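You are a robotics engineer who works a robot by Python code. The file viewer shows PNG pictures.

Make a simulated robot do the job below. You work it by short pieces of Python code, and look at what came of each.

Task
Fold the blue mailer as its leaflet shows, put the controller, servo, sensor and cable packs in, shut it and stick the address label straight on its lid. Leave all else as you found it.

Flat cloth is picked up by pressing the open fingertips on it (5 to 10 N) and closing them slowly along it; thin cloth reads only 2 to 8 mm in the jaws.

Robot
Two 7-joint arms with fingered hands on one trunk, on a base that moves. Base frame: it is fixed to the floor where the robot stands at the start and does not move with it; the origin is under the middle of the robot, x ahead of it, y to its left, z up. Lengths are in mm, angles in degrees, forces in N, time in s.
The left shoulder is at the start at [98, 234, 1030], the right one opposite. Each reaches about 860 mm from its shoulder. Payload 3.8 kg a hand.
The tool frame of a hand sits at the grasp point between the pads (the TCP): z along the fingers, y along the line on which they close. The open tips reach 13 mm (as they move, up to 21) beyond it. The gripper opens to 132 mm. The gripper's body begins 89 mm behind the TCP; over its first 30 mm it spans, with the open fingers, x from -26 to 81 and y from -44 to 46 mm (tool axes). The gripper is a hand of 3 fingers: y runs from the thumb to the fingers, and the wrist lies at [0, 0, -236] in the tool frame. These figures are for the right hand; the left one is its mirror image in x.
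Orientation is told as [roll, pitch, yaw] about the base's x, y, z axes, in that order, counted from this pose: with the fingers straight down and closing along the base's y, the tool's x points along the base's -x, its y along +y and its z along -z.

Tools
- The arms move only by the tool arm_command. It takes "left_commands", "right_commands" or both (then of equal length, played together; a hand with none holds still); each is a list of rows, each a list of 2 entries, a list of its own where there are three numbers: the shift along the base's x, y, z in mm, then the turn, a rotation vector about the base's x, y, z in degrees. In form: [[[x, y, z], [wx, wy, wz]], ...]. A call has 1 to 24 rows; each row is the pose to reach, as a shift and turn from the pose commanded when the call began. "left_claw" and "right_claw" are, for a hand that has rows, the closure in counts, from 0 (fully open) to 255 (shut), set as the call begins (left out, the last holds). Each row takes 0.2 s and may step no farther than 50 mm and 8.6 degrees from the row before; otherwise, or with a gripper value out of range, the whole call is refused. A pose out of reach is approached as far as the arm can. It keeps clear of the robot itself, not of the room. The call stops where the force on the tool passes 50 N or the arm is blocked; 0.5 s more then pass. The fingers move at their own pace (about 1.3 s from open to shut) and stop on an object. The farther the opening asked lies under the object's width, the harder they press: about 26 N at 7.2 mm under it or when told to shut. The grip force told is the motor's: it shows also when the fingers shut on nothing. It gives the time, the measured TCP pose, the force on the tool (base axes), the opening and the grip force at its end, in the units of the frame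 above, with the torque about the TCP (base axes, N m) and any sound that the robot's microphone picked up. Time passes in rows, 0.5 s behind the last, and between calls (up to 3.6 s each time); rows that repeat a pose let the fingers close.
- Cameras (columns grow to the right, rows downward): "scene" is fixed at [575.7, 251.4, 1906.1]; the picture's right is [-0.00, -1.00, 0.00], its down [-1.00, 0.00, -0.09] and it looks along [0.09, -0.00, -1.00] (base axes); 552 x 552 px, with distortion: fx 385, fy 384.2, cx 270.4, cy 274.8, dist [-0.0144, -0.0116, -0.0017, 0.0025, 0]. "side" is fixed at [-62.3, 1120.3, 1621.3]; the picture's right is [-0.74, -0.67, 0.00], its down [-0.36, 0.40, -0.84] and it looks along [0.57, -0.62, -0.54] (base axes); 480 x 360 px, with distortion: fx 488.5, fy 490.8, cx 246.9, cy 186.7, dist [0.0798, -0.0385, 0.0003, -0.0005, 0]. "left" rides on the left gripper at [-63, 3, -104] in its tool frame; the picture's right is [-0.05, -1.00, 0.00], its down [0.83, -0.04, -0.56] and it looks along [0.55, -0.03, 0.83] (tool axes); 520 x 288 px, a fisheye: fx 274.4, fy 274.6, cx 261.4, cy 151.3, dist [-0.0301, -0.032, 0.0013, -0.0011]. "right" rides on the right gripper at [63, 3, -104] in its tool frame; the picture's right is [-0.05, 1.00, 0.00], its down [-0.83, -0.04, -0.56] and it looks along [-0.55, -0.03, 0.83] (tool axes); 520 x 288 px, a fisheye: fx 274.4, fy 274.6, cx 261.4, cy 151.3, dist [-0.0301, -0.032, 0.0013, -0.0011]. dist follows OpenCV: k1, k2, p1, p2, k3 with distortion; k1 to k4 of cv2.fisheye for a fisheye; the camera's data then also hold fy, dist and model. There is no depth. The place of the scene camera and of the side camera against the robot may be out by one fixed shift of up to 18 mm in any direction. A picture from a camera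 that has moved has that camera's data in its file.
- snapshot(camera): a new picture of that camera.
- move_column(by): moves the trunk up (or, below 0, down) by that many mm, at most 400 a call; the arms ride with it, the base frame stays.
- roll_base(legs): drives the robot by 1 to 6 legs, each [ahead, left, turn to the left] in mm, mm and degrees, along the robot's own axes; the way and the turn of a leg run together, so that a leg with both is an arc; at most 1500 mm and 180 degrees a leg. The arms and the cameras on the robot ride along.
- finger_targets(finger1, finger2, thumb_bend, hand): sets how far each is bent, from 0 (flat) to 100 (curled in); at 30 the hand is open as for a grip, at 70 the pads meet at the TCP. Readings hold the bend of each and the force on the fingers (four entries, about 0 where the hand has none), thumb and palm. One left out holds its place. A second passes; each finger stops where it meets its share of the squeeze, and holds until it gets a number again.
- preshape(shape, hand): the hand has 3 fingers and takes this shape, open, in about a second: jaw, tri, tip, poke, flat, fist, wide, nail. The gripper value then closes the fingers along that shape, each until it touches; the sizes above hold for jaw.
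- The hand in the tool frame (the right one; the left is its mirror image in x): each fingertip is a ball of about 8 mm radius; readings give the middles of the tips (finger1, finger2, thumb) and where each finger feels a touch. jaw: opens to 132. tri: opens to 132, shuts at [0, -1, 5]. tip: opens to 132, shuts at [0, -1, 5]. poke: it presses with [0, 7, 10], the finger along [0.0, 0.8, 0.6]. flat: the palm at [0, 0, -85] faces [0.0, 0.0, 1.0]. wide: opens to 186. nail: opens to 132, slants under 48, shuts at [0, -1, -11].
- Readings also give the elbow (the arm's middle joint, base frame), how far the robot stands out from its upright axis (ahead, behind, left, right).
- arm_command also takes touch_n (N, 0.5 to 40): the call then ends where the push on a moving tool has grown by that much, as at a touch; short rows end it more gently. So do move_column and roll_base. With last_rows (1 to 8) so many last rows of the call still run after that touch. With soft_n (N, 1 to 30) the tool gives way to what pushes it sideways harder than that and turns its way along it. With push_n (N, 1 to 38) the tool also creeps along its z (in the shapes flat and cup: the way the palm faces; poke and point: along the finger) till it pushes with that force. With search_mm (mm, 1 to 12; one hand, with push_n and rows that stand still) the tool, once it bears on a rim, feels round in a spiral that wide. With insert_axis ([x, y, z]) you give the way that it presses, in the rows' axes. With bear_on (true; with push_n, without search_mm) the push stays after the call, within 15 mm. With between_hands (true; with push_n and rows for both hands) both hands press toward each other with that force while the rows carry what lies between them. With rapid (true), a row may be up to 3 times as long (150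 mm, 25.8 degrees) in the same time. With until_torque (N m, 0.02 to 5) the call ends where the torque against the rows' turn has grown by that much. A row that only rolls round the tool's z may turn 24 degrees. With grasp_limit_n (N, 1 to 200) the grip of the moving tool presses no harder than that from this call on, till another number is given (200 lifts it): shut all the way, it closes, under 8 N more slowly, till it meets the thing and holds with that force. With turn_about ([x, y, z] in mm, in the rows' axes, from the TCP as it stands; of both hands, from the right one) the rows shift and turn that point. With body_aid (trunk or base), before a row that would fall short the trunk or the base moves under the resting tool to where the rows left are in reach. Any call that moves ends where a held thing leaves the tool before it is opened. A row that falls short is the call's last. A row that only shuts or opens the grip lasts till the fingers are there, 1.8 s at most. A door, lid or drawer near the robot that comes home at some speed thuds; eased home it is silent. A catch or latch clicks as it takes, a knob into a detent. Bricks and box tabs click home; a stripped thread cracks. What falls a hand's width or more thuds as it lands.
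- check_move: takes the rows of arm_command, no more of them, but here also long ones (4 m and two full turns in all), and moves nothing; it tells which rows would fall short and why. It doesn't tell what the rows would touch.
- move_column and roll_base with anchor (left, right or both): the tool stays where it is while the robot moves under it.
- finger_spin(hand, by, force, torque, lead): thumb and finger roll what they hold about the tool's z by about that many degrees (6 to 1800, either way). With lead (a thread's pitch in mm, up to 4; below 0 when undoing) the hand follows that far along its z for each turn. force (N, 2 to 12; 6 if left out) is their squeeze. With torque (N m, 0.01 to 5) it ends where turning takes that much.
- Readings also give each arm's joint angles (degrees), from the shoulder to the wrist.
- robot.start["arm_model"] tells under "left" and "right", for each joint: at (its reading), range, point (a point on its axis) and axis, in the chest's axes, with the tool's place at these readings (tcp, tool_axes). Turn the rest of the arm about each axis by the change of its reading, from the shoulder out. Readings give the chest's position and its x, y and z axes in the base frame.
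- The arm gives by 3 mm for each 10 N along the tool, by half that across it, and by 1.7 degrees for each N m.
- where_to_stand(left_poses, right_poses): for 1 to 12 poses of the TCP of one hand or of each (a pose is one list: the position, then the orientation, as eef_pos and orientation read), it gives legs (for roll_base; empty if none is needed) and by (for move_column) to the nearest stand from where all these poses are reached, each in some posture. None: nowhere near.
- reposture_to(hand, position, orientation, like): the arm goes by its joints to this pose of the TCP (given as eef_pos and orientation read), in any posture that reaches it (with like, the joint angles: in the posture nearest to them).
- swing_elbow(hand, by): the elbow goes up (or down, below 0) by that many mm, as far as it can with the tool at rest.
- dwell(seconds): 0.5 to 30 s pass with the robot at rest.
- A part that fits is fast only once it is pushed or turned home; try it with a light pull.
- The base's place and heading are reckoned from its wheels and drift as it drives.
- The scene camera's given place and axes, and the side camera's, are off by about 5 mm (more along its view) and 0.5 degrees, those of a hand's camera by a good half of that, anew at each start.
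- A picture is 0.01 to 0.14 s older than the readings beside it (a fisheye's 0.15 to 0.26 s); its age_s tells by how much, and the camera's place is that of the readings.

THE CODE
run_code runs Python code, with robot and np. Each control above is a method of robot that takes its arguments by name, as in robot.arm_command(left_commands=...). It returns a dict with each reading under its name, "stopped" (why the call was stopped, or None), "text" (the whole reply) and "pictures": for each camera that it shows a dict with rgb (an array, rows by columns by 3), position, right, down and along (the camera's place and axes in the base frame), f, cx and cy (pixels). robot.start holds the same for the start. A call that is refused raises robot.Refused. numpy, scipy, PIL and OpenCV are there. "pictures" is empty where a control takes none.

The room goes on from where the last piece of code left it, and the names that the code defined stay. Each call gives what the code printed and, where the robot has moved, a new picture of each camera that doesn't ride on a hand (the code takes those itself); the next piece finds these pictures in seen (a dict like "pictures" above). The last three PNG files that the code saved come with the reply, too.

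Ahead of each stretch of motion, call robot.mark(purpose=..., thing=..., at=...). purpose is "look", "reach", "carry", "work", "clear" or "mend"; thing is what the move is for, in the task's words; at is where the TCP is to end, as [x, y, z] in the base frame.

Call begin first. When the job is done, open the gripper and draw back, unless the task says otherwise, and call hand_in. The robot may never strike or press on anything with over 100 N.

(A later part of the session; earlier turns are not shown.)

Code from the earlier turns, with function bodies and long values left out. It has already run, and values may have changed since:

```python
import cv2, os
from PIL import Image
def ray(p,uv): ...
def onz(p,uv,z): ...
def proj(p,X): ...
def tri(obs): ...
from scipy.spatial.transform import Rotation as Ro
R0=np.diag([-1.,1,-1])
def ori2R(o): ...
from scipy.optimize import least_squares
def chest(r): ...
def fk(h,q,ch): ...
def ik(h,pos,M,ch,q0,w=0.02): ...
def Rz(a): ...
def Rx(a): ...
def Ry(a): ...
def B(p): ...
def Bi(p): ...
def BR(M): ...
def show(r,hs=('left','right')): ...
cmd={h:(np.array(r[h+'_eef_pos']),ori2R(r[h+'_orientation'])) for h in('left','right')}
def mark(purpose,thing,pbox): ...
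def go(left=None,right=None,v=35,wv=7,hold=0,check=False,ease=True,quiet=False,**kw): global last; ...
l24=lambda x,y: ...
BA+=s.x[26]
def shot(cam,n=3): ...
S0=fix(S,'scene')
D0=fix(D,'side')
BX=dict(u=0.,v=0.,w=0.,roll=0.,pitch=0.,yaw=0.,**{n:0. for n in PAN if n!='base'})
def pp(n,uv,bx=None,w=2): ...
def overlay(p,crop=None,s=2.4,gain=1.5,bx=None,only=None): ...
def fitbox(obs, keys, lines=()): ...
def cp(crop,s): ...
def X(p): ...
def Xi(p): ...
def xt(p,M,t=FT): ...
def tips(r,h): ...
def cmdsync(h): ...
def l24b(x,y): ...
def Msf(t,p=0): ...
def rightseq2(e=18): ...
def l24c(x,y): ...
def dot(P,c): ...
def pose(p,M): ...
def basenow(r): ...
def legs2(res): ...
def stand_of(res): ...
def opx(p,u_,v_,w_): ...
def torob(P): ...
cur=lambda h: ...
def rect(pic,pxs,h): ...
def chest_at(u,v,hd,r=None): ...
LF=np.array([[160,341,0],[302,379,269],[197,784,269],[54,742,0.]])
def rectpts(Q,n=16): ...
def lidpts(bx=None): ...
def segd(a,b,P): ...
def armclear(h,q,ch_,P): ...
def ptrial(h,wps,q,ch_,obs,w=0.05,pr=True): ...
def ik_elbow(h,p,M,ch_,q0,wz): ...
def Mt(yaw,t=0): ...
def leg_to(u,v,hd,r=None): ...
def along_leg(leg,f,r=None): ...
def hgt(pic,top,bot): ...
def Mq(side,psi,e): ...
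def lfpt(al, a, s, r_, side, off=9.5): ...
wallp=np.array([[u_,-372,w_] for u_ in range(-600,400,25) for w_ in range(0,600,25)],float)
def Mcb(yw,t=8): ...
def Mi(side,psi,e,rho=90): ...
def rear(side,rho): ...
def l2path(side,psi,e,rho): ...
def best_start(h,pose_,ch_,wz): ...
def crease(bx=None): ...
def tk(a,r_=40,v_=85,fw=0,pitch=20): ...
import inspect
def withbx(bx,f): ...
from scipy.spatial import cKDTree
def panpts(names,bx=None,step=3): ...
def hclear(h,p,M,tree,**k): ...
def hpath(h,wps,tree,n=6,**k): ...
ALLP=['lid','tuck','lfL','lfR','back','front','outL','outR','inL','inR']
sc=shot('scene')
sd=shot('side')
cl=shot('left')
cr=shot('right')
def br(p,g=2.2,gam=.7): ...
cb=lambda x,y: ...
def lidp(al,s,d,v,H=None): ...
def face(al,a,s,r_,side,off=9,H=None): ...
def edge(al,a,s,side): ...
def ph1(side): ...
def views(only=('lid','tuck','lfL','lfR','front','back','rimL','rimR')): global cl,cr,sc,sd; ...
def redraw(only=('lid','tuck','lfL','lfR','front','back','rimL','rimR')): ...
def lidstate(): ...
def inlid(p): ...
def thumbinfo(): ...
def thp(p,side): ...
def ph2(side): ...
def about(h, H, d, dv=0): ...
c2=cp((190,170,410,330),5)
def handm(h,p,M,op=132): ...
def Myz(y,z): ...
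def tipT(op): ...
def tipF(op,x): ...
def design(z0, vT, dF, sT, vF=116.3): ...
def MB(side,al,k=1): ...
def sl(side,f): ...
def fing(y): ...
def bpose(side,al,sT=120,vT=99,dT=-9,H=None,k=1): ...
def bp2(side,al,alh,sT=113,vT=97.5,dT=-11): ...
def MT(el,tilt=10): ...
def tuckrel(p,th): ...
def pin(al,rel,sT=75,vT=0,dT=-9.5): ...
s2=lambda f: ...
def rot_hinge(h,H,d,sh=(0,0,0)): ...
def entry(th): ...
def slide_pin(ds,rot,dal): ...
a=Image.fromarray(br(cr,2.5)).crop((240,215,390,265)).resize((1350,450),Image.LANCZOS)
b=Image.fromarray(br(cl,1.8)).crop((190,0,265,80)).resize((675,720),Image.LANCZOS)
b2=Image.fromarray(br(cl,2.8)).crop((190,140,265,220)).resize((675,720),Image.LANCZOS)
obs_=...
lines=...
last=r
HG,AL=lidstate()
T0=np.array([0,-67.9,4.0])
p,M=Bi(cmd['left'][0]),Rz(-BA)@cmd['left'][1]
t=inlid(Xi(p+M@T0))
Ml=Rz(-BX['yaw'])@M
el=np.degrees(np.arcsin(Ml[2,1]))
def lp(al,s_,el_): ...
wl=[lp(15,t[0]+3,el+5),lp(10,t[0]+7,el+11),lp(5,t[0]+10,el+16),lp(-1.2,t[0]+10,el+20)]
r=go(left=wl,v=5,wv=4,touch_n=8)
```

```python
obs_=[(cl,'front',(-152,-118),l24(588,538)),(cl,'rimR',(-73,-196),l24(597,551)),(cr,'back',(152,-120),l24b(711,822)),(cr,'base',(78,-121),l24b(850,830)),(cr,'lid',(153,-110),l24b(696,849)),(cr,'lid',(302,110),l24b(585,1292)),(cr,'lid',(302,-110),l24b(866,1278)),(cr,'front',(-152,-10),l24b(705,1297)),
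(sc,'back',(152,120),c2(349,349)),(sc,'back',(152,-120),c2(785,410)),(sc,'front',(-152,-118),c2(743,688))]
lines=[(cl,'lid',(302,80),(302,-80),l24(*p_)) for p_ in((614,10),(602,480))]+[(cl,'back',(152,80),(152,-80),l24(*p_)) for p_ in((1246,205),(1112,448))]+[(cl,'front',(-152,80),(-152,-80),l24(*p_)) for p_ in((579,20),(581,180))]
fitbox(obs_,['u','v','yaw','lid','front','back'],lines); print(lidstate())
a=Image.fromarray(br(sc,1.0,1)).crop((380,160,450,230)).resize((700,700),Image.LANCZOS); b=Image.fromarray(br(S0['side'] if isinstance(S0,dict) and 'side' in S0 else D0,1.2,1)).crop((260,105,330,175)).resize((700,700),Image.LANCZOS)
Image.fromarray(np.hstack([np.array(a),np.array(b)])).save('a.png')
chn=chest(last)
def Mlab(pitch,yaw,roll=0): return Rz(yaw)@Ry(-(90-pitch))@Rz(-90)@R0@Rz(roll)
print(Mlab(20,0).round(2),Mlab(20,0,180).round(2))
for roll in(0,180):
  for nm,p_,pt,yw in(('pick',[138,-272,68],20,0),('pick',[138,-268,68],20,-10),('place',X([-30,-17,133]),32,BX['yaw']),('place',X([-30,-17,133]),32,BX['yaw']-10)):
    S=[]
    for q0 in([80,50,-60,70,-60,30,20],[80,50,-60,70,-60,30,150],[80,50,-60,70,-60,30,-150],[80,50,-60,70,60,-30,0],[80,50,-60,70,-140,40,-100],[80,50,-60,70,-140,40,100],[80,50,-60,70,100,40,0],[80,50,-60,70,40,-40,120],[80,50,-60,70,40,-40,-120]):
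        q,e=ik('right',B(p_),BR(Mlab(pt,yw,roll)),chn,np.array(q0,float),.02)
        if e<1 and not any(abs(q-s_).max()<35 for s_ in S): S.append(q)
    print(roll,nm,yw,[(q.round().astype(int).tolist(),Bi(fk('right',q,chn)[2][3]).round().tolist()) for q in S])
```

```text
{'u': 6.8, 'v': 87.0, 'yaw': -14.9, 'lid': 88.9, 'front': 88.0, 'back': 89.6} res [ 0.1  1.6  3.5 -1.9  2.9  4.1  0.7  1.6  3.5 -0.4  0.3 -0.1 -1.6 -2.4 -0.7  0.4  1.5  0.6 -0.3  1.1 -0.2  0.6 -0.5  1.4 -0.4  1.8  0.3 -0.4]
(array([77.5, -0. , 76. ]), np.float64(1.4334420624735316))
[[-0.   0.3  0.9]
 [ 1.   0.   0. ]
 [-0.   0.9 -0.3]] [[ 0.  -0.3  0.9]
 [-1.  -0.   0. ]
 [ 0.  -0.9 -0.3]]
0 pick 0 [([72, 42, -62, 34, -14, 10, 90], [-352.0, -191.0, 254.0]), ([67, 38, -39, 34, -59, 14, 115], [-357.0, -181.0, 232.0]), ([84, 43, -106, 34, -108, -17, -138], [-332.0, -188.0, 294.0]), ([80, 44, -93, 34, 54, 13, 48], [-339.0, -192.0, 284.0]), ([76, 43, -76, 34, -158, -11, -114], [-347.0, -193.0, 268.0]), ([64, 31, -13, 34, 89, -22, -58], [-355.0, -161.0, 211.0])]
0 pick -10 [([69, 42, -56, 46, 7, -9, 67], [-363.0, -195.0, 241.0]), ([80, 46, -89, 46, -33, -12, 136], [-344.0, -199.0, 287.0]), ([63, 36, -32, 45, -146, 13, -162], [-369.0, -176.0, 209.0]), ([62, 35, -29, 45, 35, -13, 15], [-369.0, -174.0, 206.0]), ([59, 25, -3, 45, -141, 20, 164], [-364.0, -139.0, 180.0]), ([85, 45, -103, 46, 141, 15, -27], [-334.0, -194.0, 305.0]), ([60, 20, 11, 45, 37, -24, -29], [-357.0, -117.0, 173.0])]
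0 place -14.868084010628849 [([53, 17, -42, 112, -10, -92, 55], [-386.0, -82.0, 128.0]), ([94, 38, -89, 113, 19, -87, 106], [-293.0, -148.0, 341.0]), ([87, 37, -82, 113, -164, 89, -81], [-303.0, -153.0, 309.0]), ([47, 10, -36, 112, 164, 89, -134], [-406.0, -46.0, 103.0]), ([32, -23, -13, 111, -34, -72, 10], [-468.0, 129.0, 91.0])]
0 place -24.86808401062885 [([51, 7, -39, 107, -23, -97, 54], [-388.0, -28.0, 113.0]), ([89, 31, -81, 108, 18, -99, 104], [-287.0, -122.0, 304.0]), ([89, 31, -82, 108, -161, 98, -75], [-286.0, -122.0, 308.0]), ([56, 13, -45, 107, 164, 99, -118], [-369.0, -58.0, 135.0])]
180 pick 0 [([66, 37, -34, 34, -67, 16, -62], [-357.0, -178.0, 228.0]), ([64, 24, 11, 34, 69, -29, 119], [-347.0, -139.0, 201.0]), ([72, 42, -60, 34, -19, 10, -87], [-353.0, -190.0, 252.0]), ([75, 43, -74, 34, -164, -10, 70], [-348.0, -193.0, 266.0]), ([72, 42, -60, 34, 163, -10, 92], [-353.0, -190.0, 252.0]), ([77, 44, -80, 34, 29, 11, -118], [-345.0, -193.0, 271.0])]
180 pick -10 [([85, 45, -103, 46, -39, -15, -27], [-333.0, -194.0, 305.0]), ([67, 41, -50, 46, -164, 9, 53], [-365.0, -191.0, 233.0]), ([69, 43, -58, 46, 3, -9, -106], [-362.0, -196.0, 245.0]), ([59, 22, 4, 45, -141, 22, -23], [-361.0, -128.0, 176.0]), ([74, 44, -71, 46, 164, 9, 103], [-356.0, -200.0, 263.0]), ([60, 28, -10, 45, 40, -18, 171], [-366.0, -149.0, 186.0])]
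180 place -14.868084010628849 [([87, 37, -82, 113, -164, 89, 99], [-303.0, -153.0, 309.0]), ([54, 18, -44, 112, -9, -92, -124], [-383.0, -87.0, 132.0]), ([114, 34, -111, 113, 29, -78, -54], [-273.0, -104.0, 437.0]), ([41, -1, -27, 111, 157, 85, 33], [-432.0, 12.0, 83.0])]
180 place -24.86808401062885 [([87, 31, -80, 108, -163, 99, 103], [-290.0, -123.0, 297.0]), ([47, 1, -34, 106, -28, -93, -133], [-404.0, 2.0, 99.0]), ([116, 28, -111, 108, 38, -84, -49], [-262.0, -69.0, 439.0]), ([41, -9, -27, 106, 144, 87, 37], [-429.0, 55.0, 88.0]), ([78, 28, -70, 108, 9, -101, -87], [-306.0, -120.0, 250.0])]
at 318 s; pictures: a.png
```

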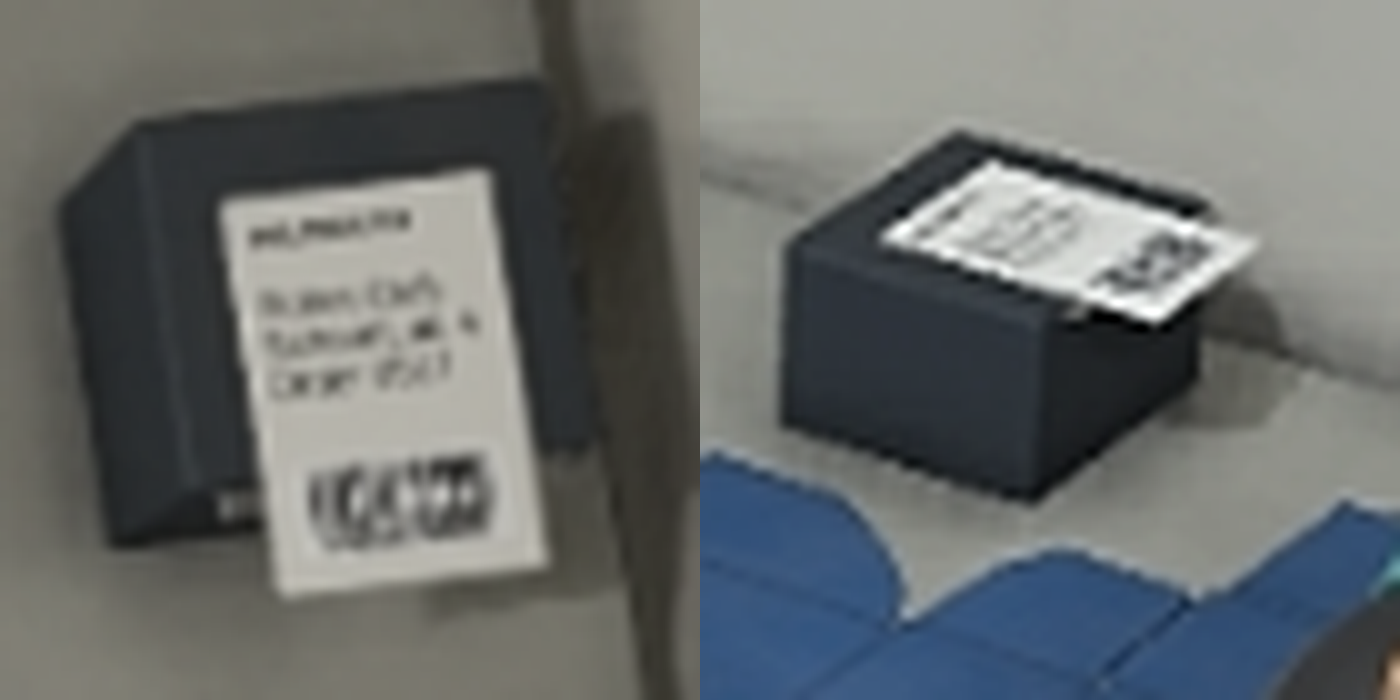

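```python
c3=cp((380,160,450,230),10); c4=lambda x,y:cp((260,105,330,175),10)(x-700,y)
sd0=S0['side'] if isinstance(S0,dict) and 'side' in S0 else D0
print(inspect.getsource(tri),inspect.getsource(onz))
LS=[c3(220,199),c3(492,168),c3(550,568),c3(276,602)]; LD=[c4(880,240),c4(990,160),c4(1262,238),c4(1157,323)]
for a_,b_ in zip(LS,LD):
    try: print(tri([(sc,a_),(sd0,b_)]))
    except Exception as e: print('tri',e); break
print([Bi(onz(sc,a_,848)).round(1) for a_ in LS])
PRN=np.array([(u_,v_,w_) for u_ in np.linspace(160,268,10) for v_ in np.linspace(-330,-213,10) for w_ in(0,34,68)]+[(u_,v_,68) for u_ in np.linspace(127,160,5) for v_ in np.linspace(-311,-233,9)])
tb=cKDTree(panpts(ALLP)); tp=cKDTree(PRN)
pre=(np.array([88,-270,76.]),Mlab(21,0))
q1,e=ik('right',B(pre[0]),BR(pre[1]),chn,np.array([69,45,-56,55,0,-5,75.]),.05); print(q1.round(),e)
q0=np.array(last['right_joint angles'])
for f in np.linspace(0,1,11):
    q=q0+(q1-q0)*f; p_,M_,pts=fk('right',q,chn); p_=Bi(p_); M_=Rz(-BA)@M_; hm=handm('right',p_,M_,op=37); allP=np.vstack([v_[0] for v_ in hm.values()]); allR=np.concatenate([v_[1] for v_ in hm.values()])
    print(p_.round(),'box',round((tb.query(allP)[0]-allR).min()),'prn',round((tp.query(allP)[0]-allR).min()),'low',round((allP[:,2]-allR).min()),'vmin',round((allP[:,1]-allR).min()),'armwall',round(armclear('right',q,chn,wallp)),'el',Bi(pts[3]).round())
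```

```text
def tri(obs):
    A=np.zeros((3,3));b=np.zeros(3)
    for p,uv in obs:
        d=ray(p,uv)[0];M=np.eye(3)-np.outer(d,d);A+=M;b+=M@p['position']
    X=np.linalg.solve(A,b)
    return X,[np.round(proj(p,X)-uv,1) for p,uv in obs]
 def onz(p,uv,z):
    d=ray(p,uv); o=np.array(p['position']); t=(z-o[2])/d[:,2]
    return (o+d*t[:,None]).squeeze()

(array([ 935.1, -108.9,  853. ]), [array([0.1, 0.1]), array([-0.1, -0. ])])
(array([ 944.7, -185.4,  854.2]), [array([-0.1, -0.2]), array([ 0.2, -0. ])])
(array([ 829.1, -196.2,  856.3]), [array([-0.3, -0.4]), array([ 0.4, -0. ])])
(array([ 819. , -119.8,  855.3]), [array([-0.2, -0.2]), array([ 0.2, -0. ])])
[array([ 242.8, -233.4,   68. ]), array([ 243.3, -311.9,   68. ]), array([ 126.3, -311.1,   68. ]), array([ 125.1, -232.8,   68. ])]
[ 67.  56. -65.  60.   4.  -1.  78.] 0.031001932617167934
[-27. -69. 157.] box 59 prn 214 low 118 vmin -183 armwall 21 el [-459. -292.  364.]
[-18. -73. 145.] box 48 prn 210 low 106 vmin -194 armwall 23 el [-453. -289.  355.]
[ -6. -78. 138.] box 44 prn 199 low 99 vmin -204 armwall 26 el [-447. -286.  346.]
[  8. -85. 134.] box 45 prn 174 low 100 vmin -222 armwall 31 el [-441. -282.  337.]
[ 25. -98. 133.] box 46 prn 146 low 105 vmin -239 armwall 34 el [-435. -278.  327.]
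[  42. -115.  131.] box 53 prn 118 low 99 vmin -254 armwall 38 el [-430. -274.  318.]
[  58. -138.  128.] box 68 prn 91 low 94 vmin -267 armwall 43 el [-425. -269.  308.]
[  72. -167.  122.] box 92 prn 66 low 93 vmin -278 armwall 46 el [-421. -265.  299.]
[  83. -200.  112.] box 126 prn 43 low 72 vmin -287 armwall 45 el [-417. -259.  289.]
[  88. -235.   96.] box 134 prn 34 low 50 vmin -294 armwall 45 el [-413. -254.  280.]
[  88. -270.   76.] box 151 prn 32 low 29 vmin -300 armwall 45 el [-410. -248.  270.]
at 318 s; pictures: none, as the robot has not moved
```

```python
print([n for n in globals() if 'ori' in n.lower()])
pre=(np.array([90,-269,79.]),Mlab(21,0))
Rb=BR(pre[1])@R0.T; o_=Ro.from_matrix(Rb).as_euler('xyz',degrees=True); print(o_,np.abs(ori2R(o_)-BR(pre[1])).max())
assert np.abs(ori2R(o_)-BR(pre[1])).max()<1e-6
mark('reach','address label',pre[0])
r=robot.reposture_to(hand='right',position=B(pre[0]).round(1).tolist(),orientation=o_.round(2).tolist(),like=q1.round(1).tolist()); last=r; show(r)
cmd['right']=(B(pre[0]),BR(pre[1])); cmdsync('right')
sc=shot('scene'); sd=shot('side'); cr=shot('right')
LAB=Bi(np.array([tri([(sc,a_),(sd0,b_)])[0] for a_,b_ in zip(LS,LD)])); print(LAB.round(1))
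def dots(p,P,crop=None,s=2.4,gain=1.,closed=True,im=None):
    crop=crop or (0,0,p['rgb'].shape[1],p['rgb'].shape[0])
    if im is None: im=np.array(Image.fromarray(np.clip(p['rgb']*gain,0,255).astype(np.uint8)).crop(crop).resize((int((crop[2]-crop[0])*s),int((crop[3]-crop[1])*s)),Image.LANCZOS))
    for a,b in zip(P,np.roll(P,-1,0)):
        for q in (proj(p,B(np.linspace(a,b,20)))-crop[:2]+.5)*s-.5: cv2.circle(im,(int(round(q[0])),int(round(q[1]))),1,(255,0,0),-1)
    return im
Image.fromarray(dots(cr,LAB)).save('a.png'); Image.fromarray(dots(sd,LAB,(250,100,370,190),9)).save('b.png')
```

```text
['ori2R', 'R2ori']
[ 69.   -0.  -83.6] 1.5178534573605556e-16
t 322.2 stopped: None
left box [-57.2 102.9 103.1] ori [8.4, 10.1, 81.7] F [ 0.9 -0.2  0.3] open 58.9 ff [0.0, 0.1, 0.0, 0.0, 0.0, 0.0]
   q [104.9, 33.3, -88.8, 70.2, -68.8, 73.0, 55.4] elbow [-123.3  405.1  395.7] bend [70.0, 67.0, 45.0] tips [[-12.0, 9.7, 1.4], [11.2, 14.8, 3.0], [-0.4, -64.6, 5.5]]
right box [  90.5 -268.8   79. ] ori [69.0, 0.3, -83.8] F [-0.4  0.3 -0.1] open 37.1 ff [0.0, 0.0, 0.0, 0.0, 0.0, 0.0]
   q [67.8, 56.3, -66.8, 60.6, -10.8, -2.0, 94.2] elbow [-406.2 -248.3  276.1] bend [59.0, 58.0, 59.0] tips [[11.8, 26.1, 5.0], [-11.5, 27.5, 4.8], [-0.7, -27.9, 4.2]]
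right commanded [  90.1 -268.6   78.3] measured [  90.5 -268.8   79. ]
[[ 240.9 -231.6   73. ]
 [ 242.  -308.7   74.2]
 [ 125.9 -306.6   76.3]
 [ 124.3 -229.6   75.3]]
at 322 s; pictures: scene, side, a.png, b.png
```

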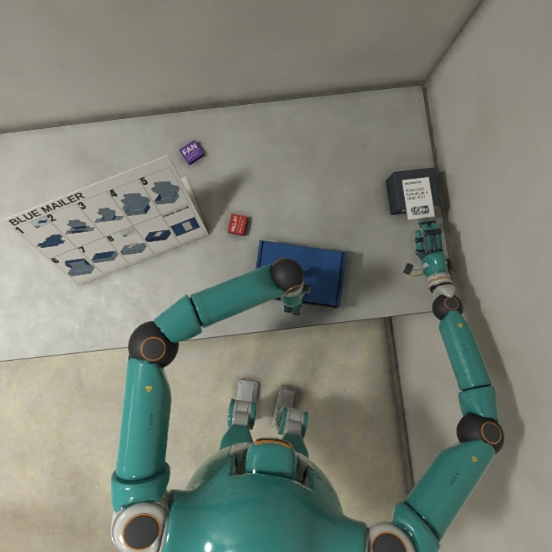

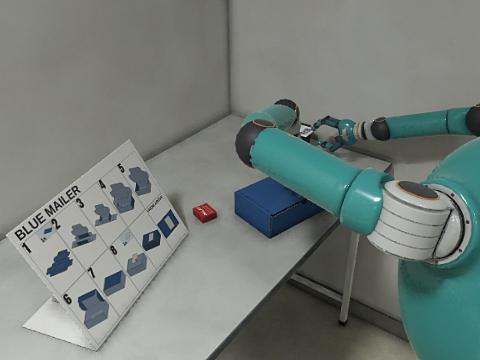

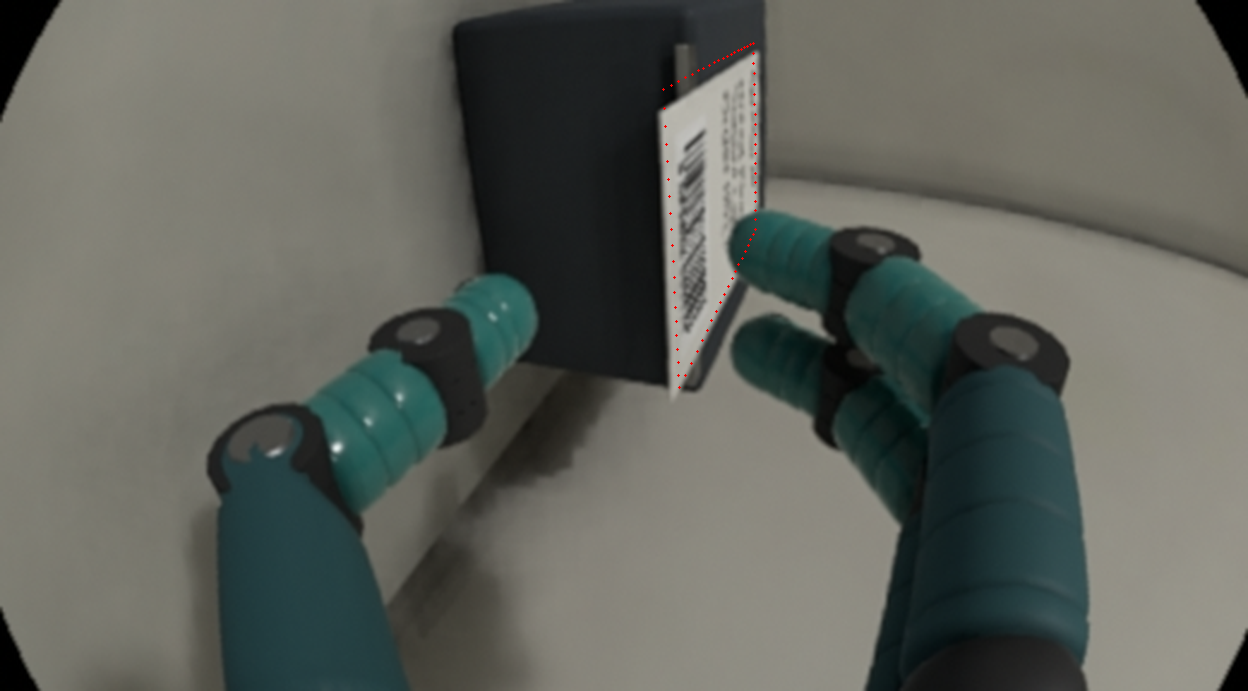

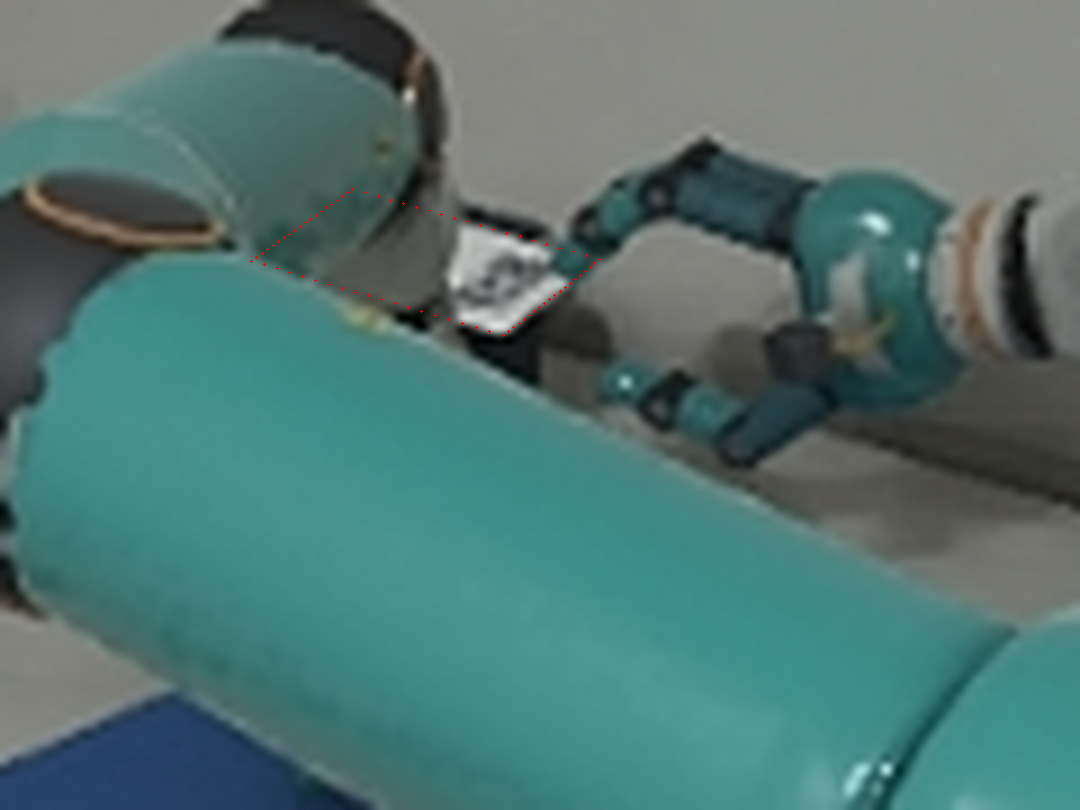

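```python
def labc(x):
    u0,v0,w0,yw,L_,W_=x[:6]; pt=x[6] if len(x)>6 else 0
    return np.array([(L_,W_/2,0),(L_,-W_/2,0),(0,-W_/2,0),(0,W_/2,0)])@(Rz(yw)@Ry(pt)).T+[u0,v0,w0]
RC={0:l24(758,51),2:l24(672,401),3:l24(658,112)}
def f(x):
    C=B(labc(x)); o=list((proj(sc,C)-np.array(LS)).ravel())
    for k,px in RC.items(): o+=list((proj(cr,C[k])-px)*.5)
    return np.array(o)
s_=least_squares(f,[125,-270,72,0,116,77,0]); print(s_.x.round(1),s_.fun.round(1)); LX=s_.x
print([Bi(tri([(sc,LS[k]),(cr,px)])[0]).round(1) for k,px in RC.items()])
print('printer front-top edge',Bi(tri([(sc,c3(186,489)),(cr,l24(690,8))])[0]).round(1),'bar',Bi(tri([(sc,c3(220,505)),(cr,l24(683,45))])[0]).round(1))
Image.fromarray(np.array(Image.fromarray(br(cr,1.4,.8)).crop((240,0,340,180)).resize((700,1260),Image.LANCZOS))).save('a.png')
```

```text
[ 123.8 -271.9   74.5    0.3  117.1   75.6   -0.1] [ 0.9 -0.1  0.   0.   0.5  0.3  1.3 -0.1 -0.2 -0.7 -0.4 -0.3  0.1 -0.4]
[array([ 241. , -233. ,   74.4]), array([ 124.4, -309. ,   74.8]), array([ 124. , -232.7,   73.6])]
printer front-top edge [ 159.6 -212.4   71.5] bar [ 154.1 -221.7   70.8]
at 322 s; pictures: a.png
```

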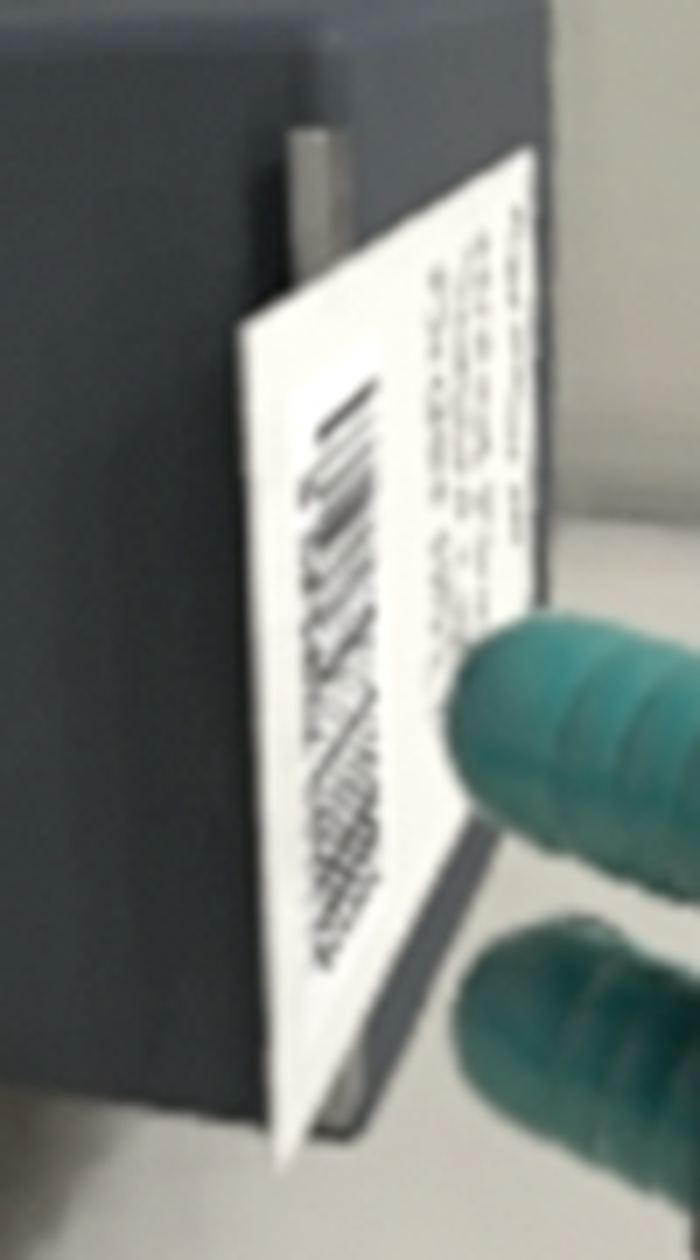

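```python
G=(np.array([132.,-271.5,75.3]),Mlab(14,0.3))
mark('reach','address label',G[0])
r=go(right=[G],v=10,wv=3,quiet=True)
r=go(right=[G],right_claw=255,grasp_limit_n=12)
cr=shot('right'); sd=shot('side')
Image.fromarray(dots(cr,labc(LX))).save('a.png'); Image.fromarray(dots(sd,labc(LX),(250,100,370,190),9)).save('b.png')
```

```text
t 325.8 stopped: None
right box [ 133.8 -271.5   75.2] ori [75.9, -0.2, -83.1] F [1.7 0.7 0.4] open 0.4 ff [3.7, 3.3, 0.0, 0.0, 6.1, 0.0]
   q [65.3, 40.4, -44.5, 37.7, -18.4, 11.4, 79.8] elbow [-369.2 -190.8  228.4] bend [70.0, 70.0, 71.0] tips [[11.3, 7.1, 4.3], [-12.2, 7.1, 4.5], [0.3, -6.9, 3.5]]
right_touch [[12.0, 0.6, 5.6], [-10.7, 1.1, 5.4], [0.2, -0.6, 2.6]]
at 326 s; pictures: scene, side, a.png, b.png
```

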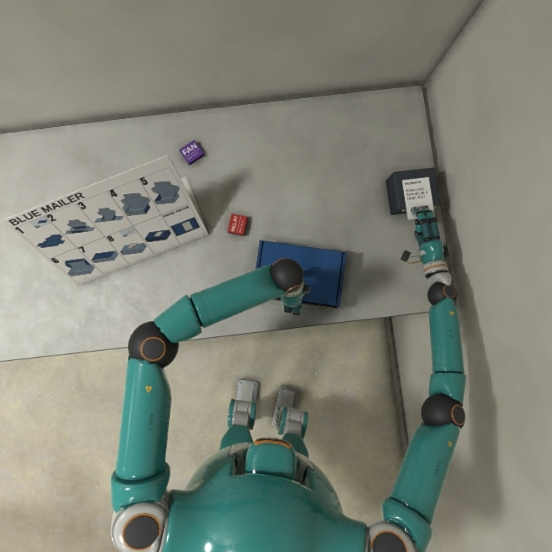

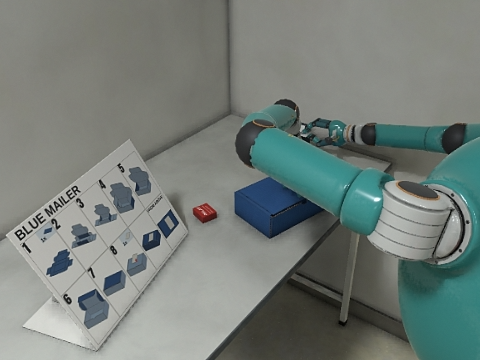

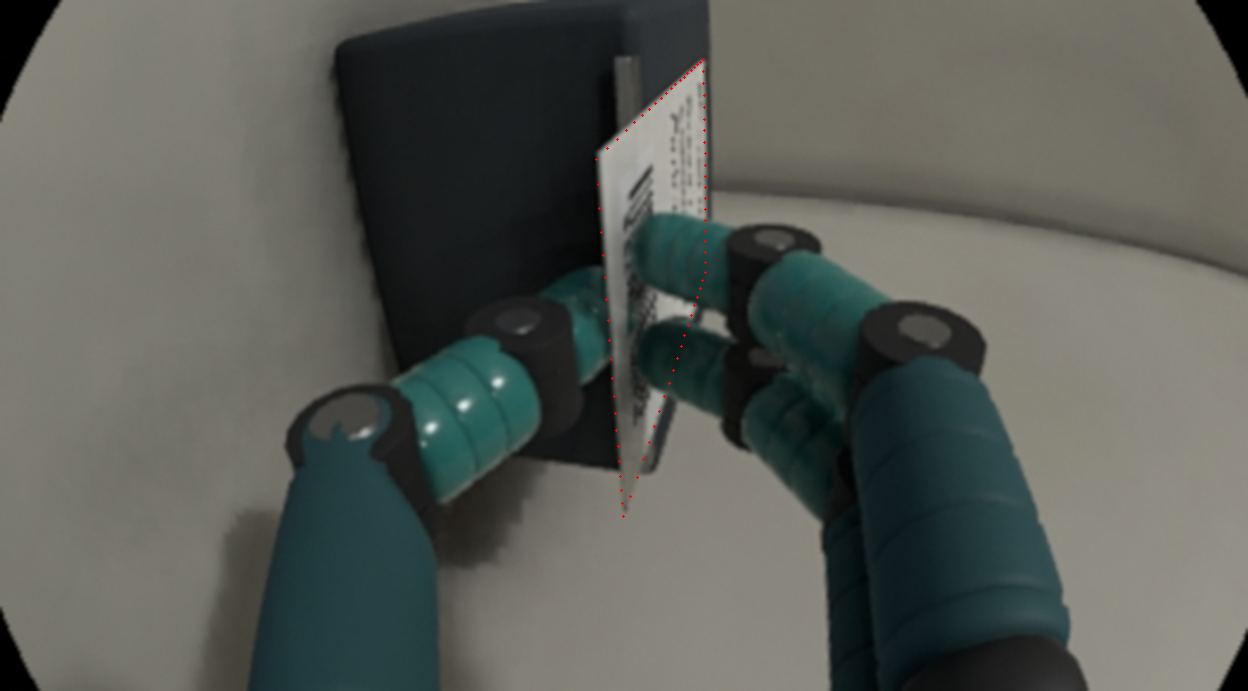

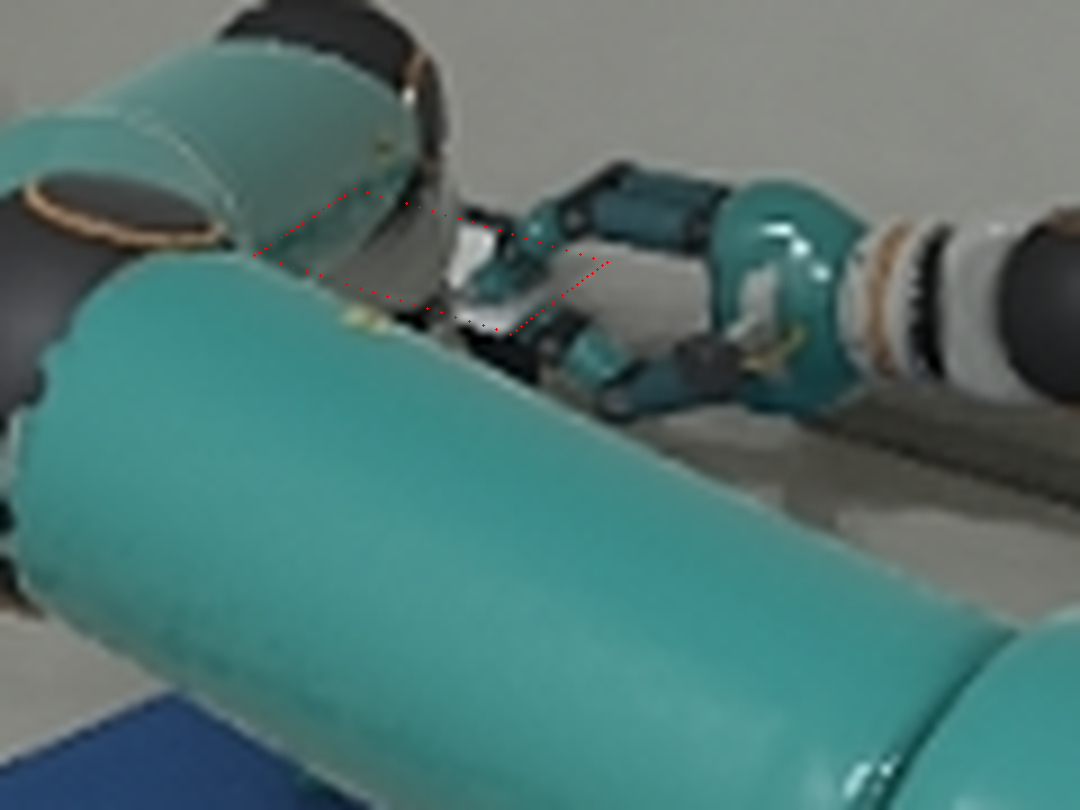

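```python
wr=[(np.array([127.,-271.5,95]),Mlab(18,0.3)),(np.array([108.,-268,128]),Mlab(20,0.3))]
mark('carry','address label (peel it off the printer)',wr[-1][0])
r=go(right=wr,v=6,wv=3,touch_n=6)
cr=shot('right'); sd=shot('side'); sc=shot('scene')
Image.fromarray(dots(cr,labc(LX))).save('a.png'); Image.fromarray(np.hstack([dots(sd,labc(LX),(270,90,360,170),8),dots(sc,labc(LX),(380,160,460,240),8)])).save('b.png')
```

```text
t 328.8 stopped: None
right box [ 109.7 -267.7  127.9] ori [69.9, 0.1, -83.1] F [-0.8 -0.  -0.3] open 0.4 ff [4.6, 4.6, 0.0, 0.1, 9.2, 0.1]
   q [76.3, 58.7, -75.3, 61.0, -8.6, -1.6, 99.1] elbow [-395.9 -248.7  312.5] bend [71.0, 71.0, 71.0] tips [[11.3, 7.1, 4.3], [-12.2, 7.1, 4.5], [-1.0, -6.1, 2.8]]
right_touch [[11.7, 1.0, 4.3], [-11.0, 0.7, 4.0], [-0.1, 0.5, 2.9]]
at 329 s; pictures: scene, side, a.png, b.png
```

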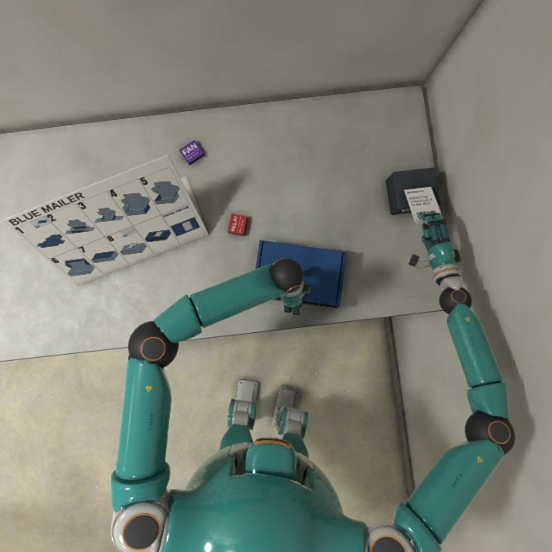

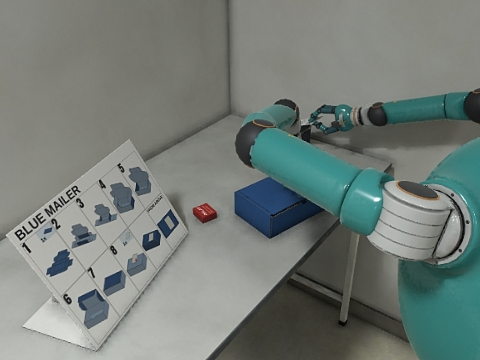

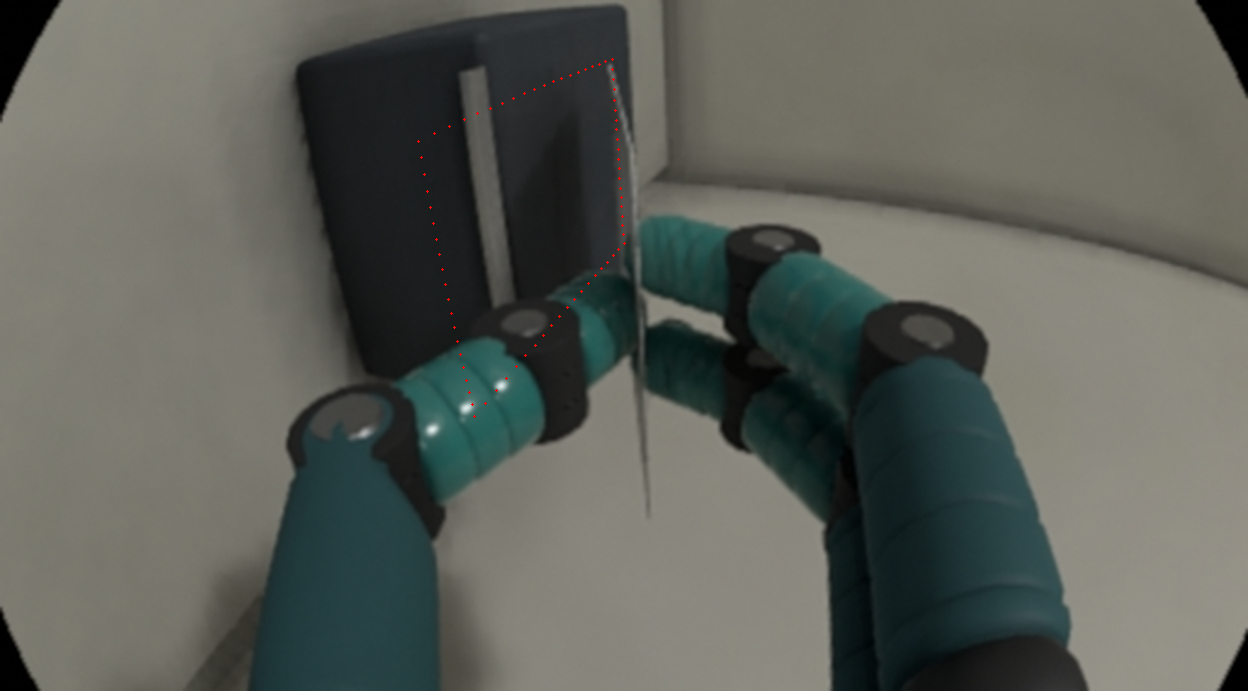

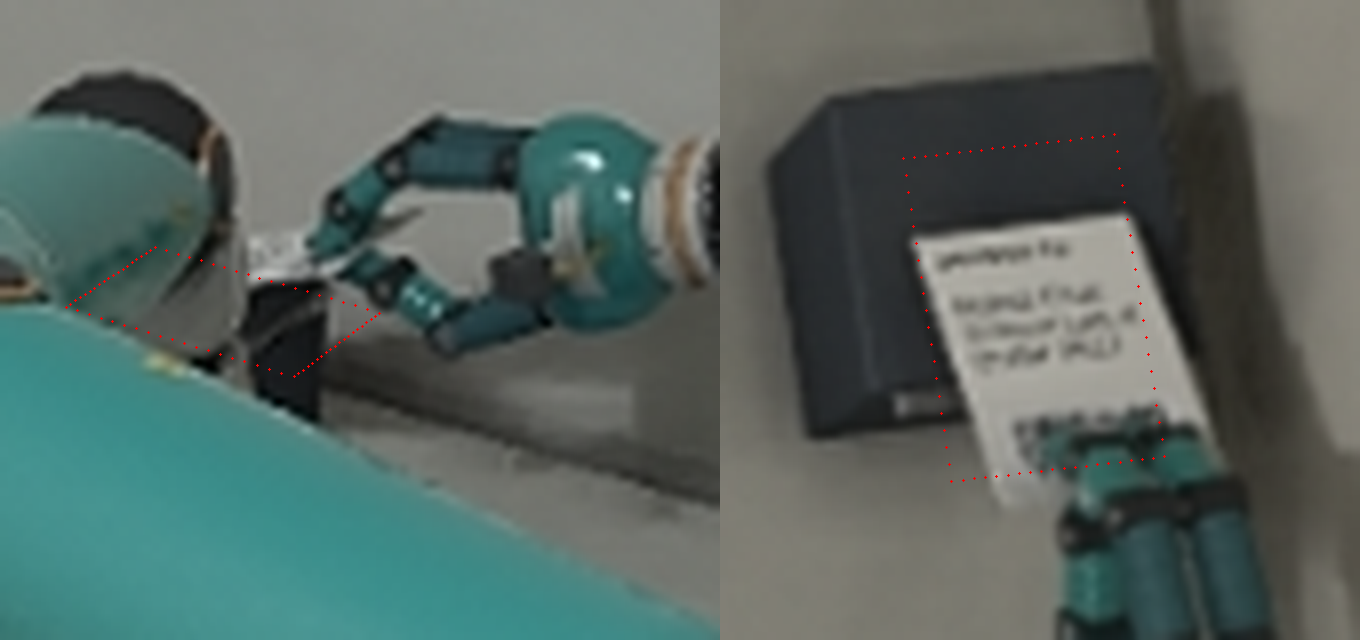

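```python
Image.fromarray(np.array(Image.fromarray(br(cr,1.4,.8)).crop((235,10,295,130)).resize((660,1320),Image.LANCZOS))).save('a.png')
c5=lambda x,y:cp((380,160,460,240),8)(x-720,y)
def labpose(x):
    # near-edge middle, yaw, pitch, roll in the table frame
    return np.array([(117,38,0),(117,-38,0),(0,-38,0),(0,38,0)])@(Rz(x[3])@Ry(x[4])@Rx(x[5])).T+x[:3]
ob=[(sc,0,c5(912,238),1),(sc,1,c5(1133,211),1),(sc,3,c5(1001,508),1),(cr,0,l24(610,64),.5),(cr,2,l24(649,519),.5)]
f=lambda x:np.concatenate([(proj(p_,B(labpose(x)[k]))-px)*w_ for p_,k,px,w_ in ob])
s_=least_squares(f,[100,-268,130,0,22,0]); print(s_.x.round(1),s_.fun.round(1))
pR,MR=cur('right'); LT=(labpose(s_.x)-pR)@MR; print(LT.round(1),labpose(s_.x).round(1)); print((proj(cr,B(labpose(s_.x)))*2.4).round())
Image.fromarray(dots(cr,labpose(s_.x),(235,10,295,130),11,1.4)).save('b.png')
```

```text
[  99.7 -267.   131.7   -0.7   22.2   -1. ] [ 0.9 -0.   0.4  0.4  0.7  0.6 -0.1 -0.4  0.  -0.6]
[[ 36.4  -4.7 107. ]
 [-39.6  -3.8 105.5]
 [-37.2   0.6 -11.4]
 [ 38.8  -0.3  -9.9]] [[ 208.2 -230.3   86.8]
 [ 207.8 -306.3   88. ]
 [  99.6 -305.   132.3]
 [  99.9 -229.   131.1]]
[[609.  62.]
 [625. 274.]
 [648. 515.]
 [622. 146.]]
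at 329 s; pictures: a.png, b.png
```

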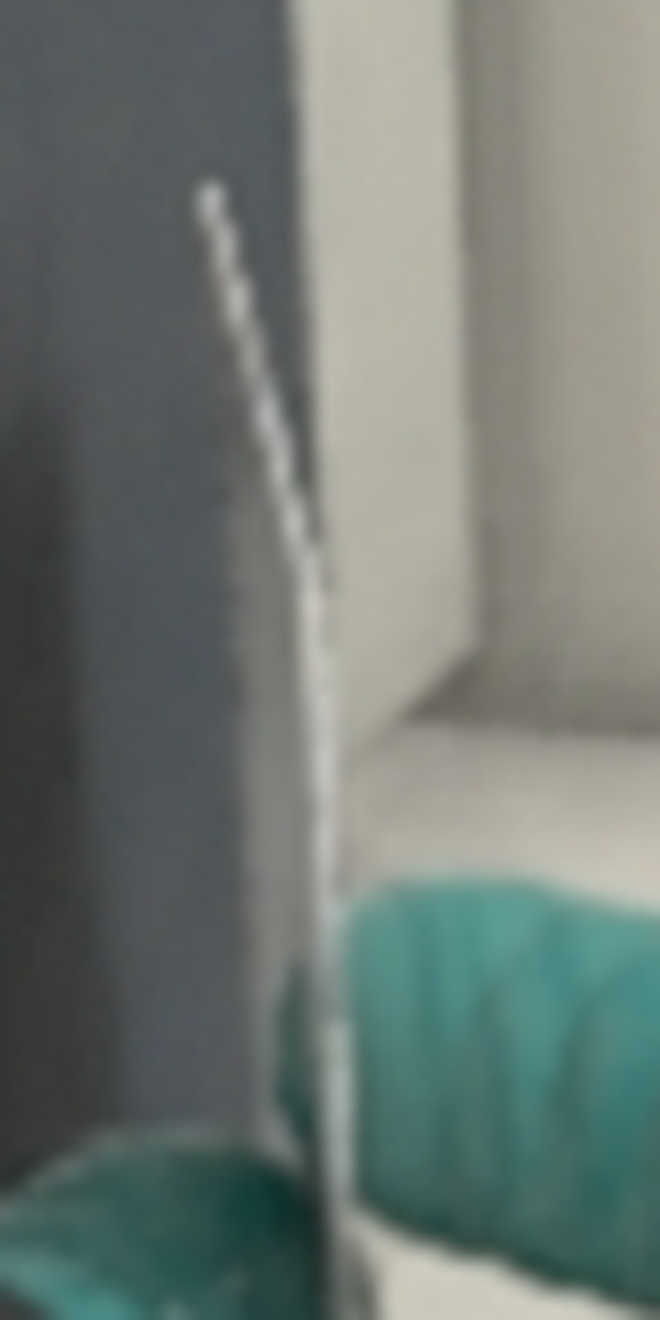

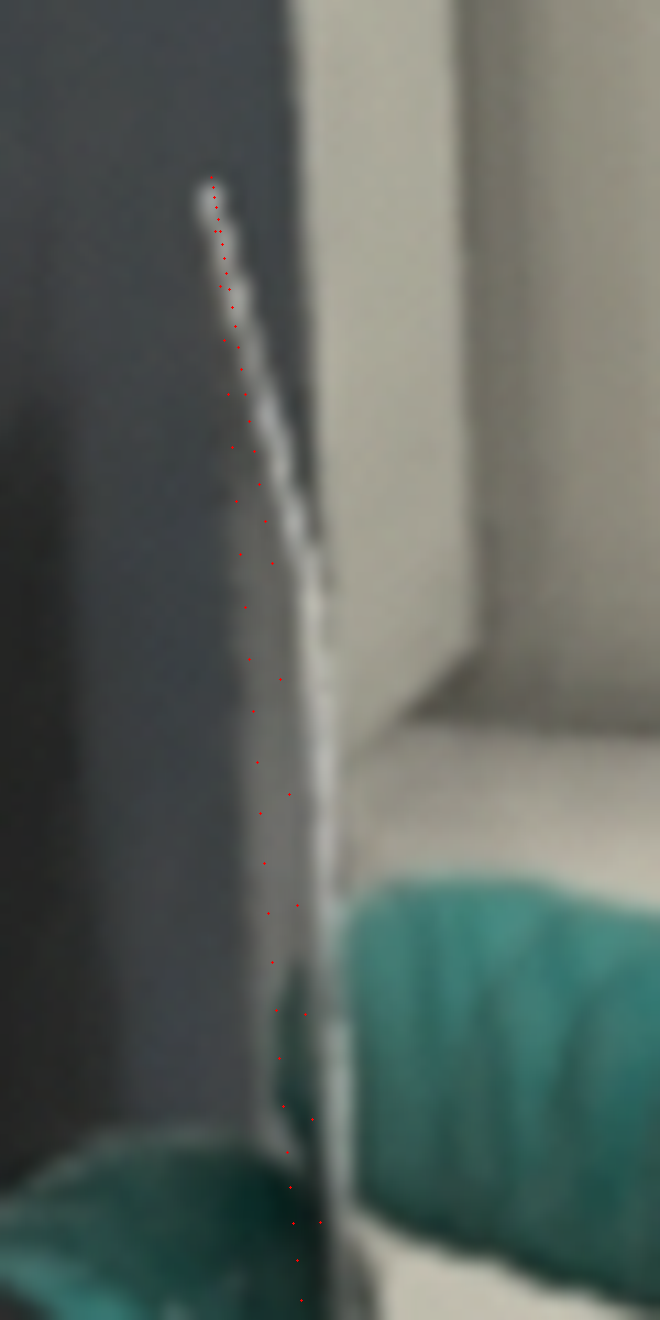

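```python
print(np.round(LF))
def warp(p,P0,ex,ey,w,h,s):
    X_,Y_=np.meshgrid(np.arange(int(w*s))/s,np.arange(int(h*s))/s); P=P0+X_[...,None]*ex+Y_[...,None]*ey
    q=proj(p,B(P.reshape(-1,3))).reshape(P.shape[0],P.shape[1],2).astype(np.float32); return cv2.remap(p['rgb'],q[...,0],q[...,1],cv2.INTER_CUBIC)
LF_=np.array(LF,float); LF_=LF_ if LF_[:,2].max()<500 else Bi(LF_)
BRc,TRc,TLc,BLc=LF_; ex=(TRc-TLc)/np.linalg.norm(TRc-TLc); ey=(BLc-TLc)/np.linalg.norm(BLc-TLc)
P0=TLc+ex*190+ey*175
sc8=shot('scene',8); sd8=shot('side',8)
Image.fromarray(np.vstack([warp(sc8,P0,ex,ey,240,135,5),warp(sd0,P0,ex,ey,240,135,5)])).save('a.png')
# thumb knuckles in the tool frame
for nm,px,x_ in(('distal',l24(525,322),8),('middle',l24(348,418),9.5),('f-distal',l24(772,240),20),('f-middle',l24(926,332),21.5)):
    d=(ray(cr,px)[0]@BR(MR)); o=(np.array(cr['position'])-B(pR))@BR(MR); print(nm,(o+d*(x_-o[0])/d[0]).round(1))
```

```text
[[160. 341.   0.]
 [302. 379. 269.]
 [197. 784. 269.]
 [ 54. 742.   0.]]
distal [  8.  -19.2  -7. ]
middle [  9.5 -42.8 -34.4]
f-distal [20.  23.8 -4.2]
f-middle [ 21.5  38.  -37.7]
at 329 s; pictures: a.png
```

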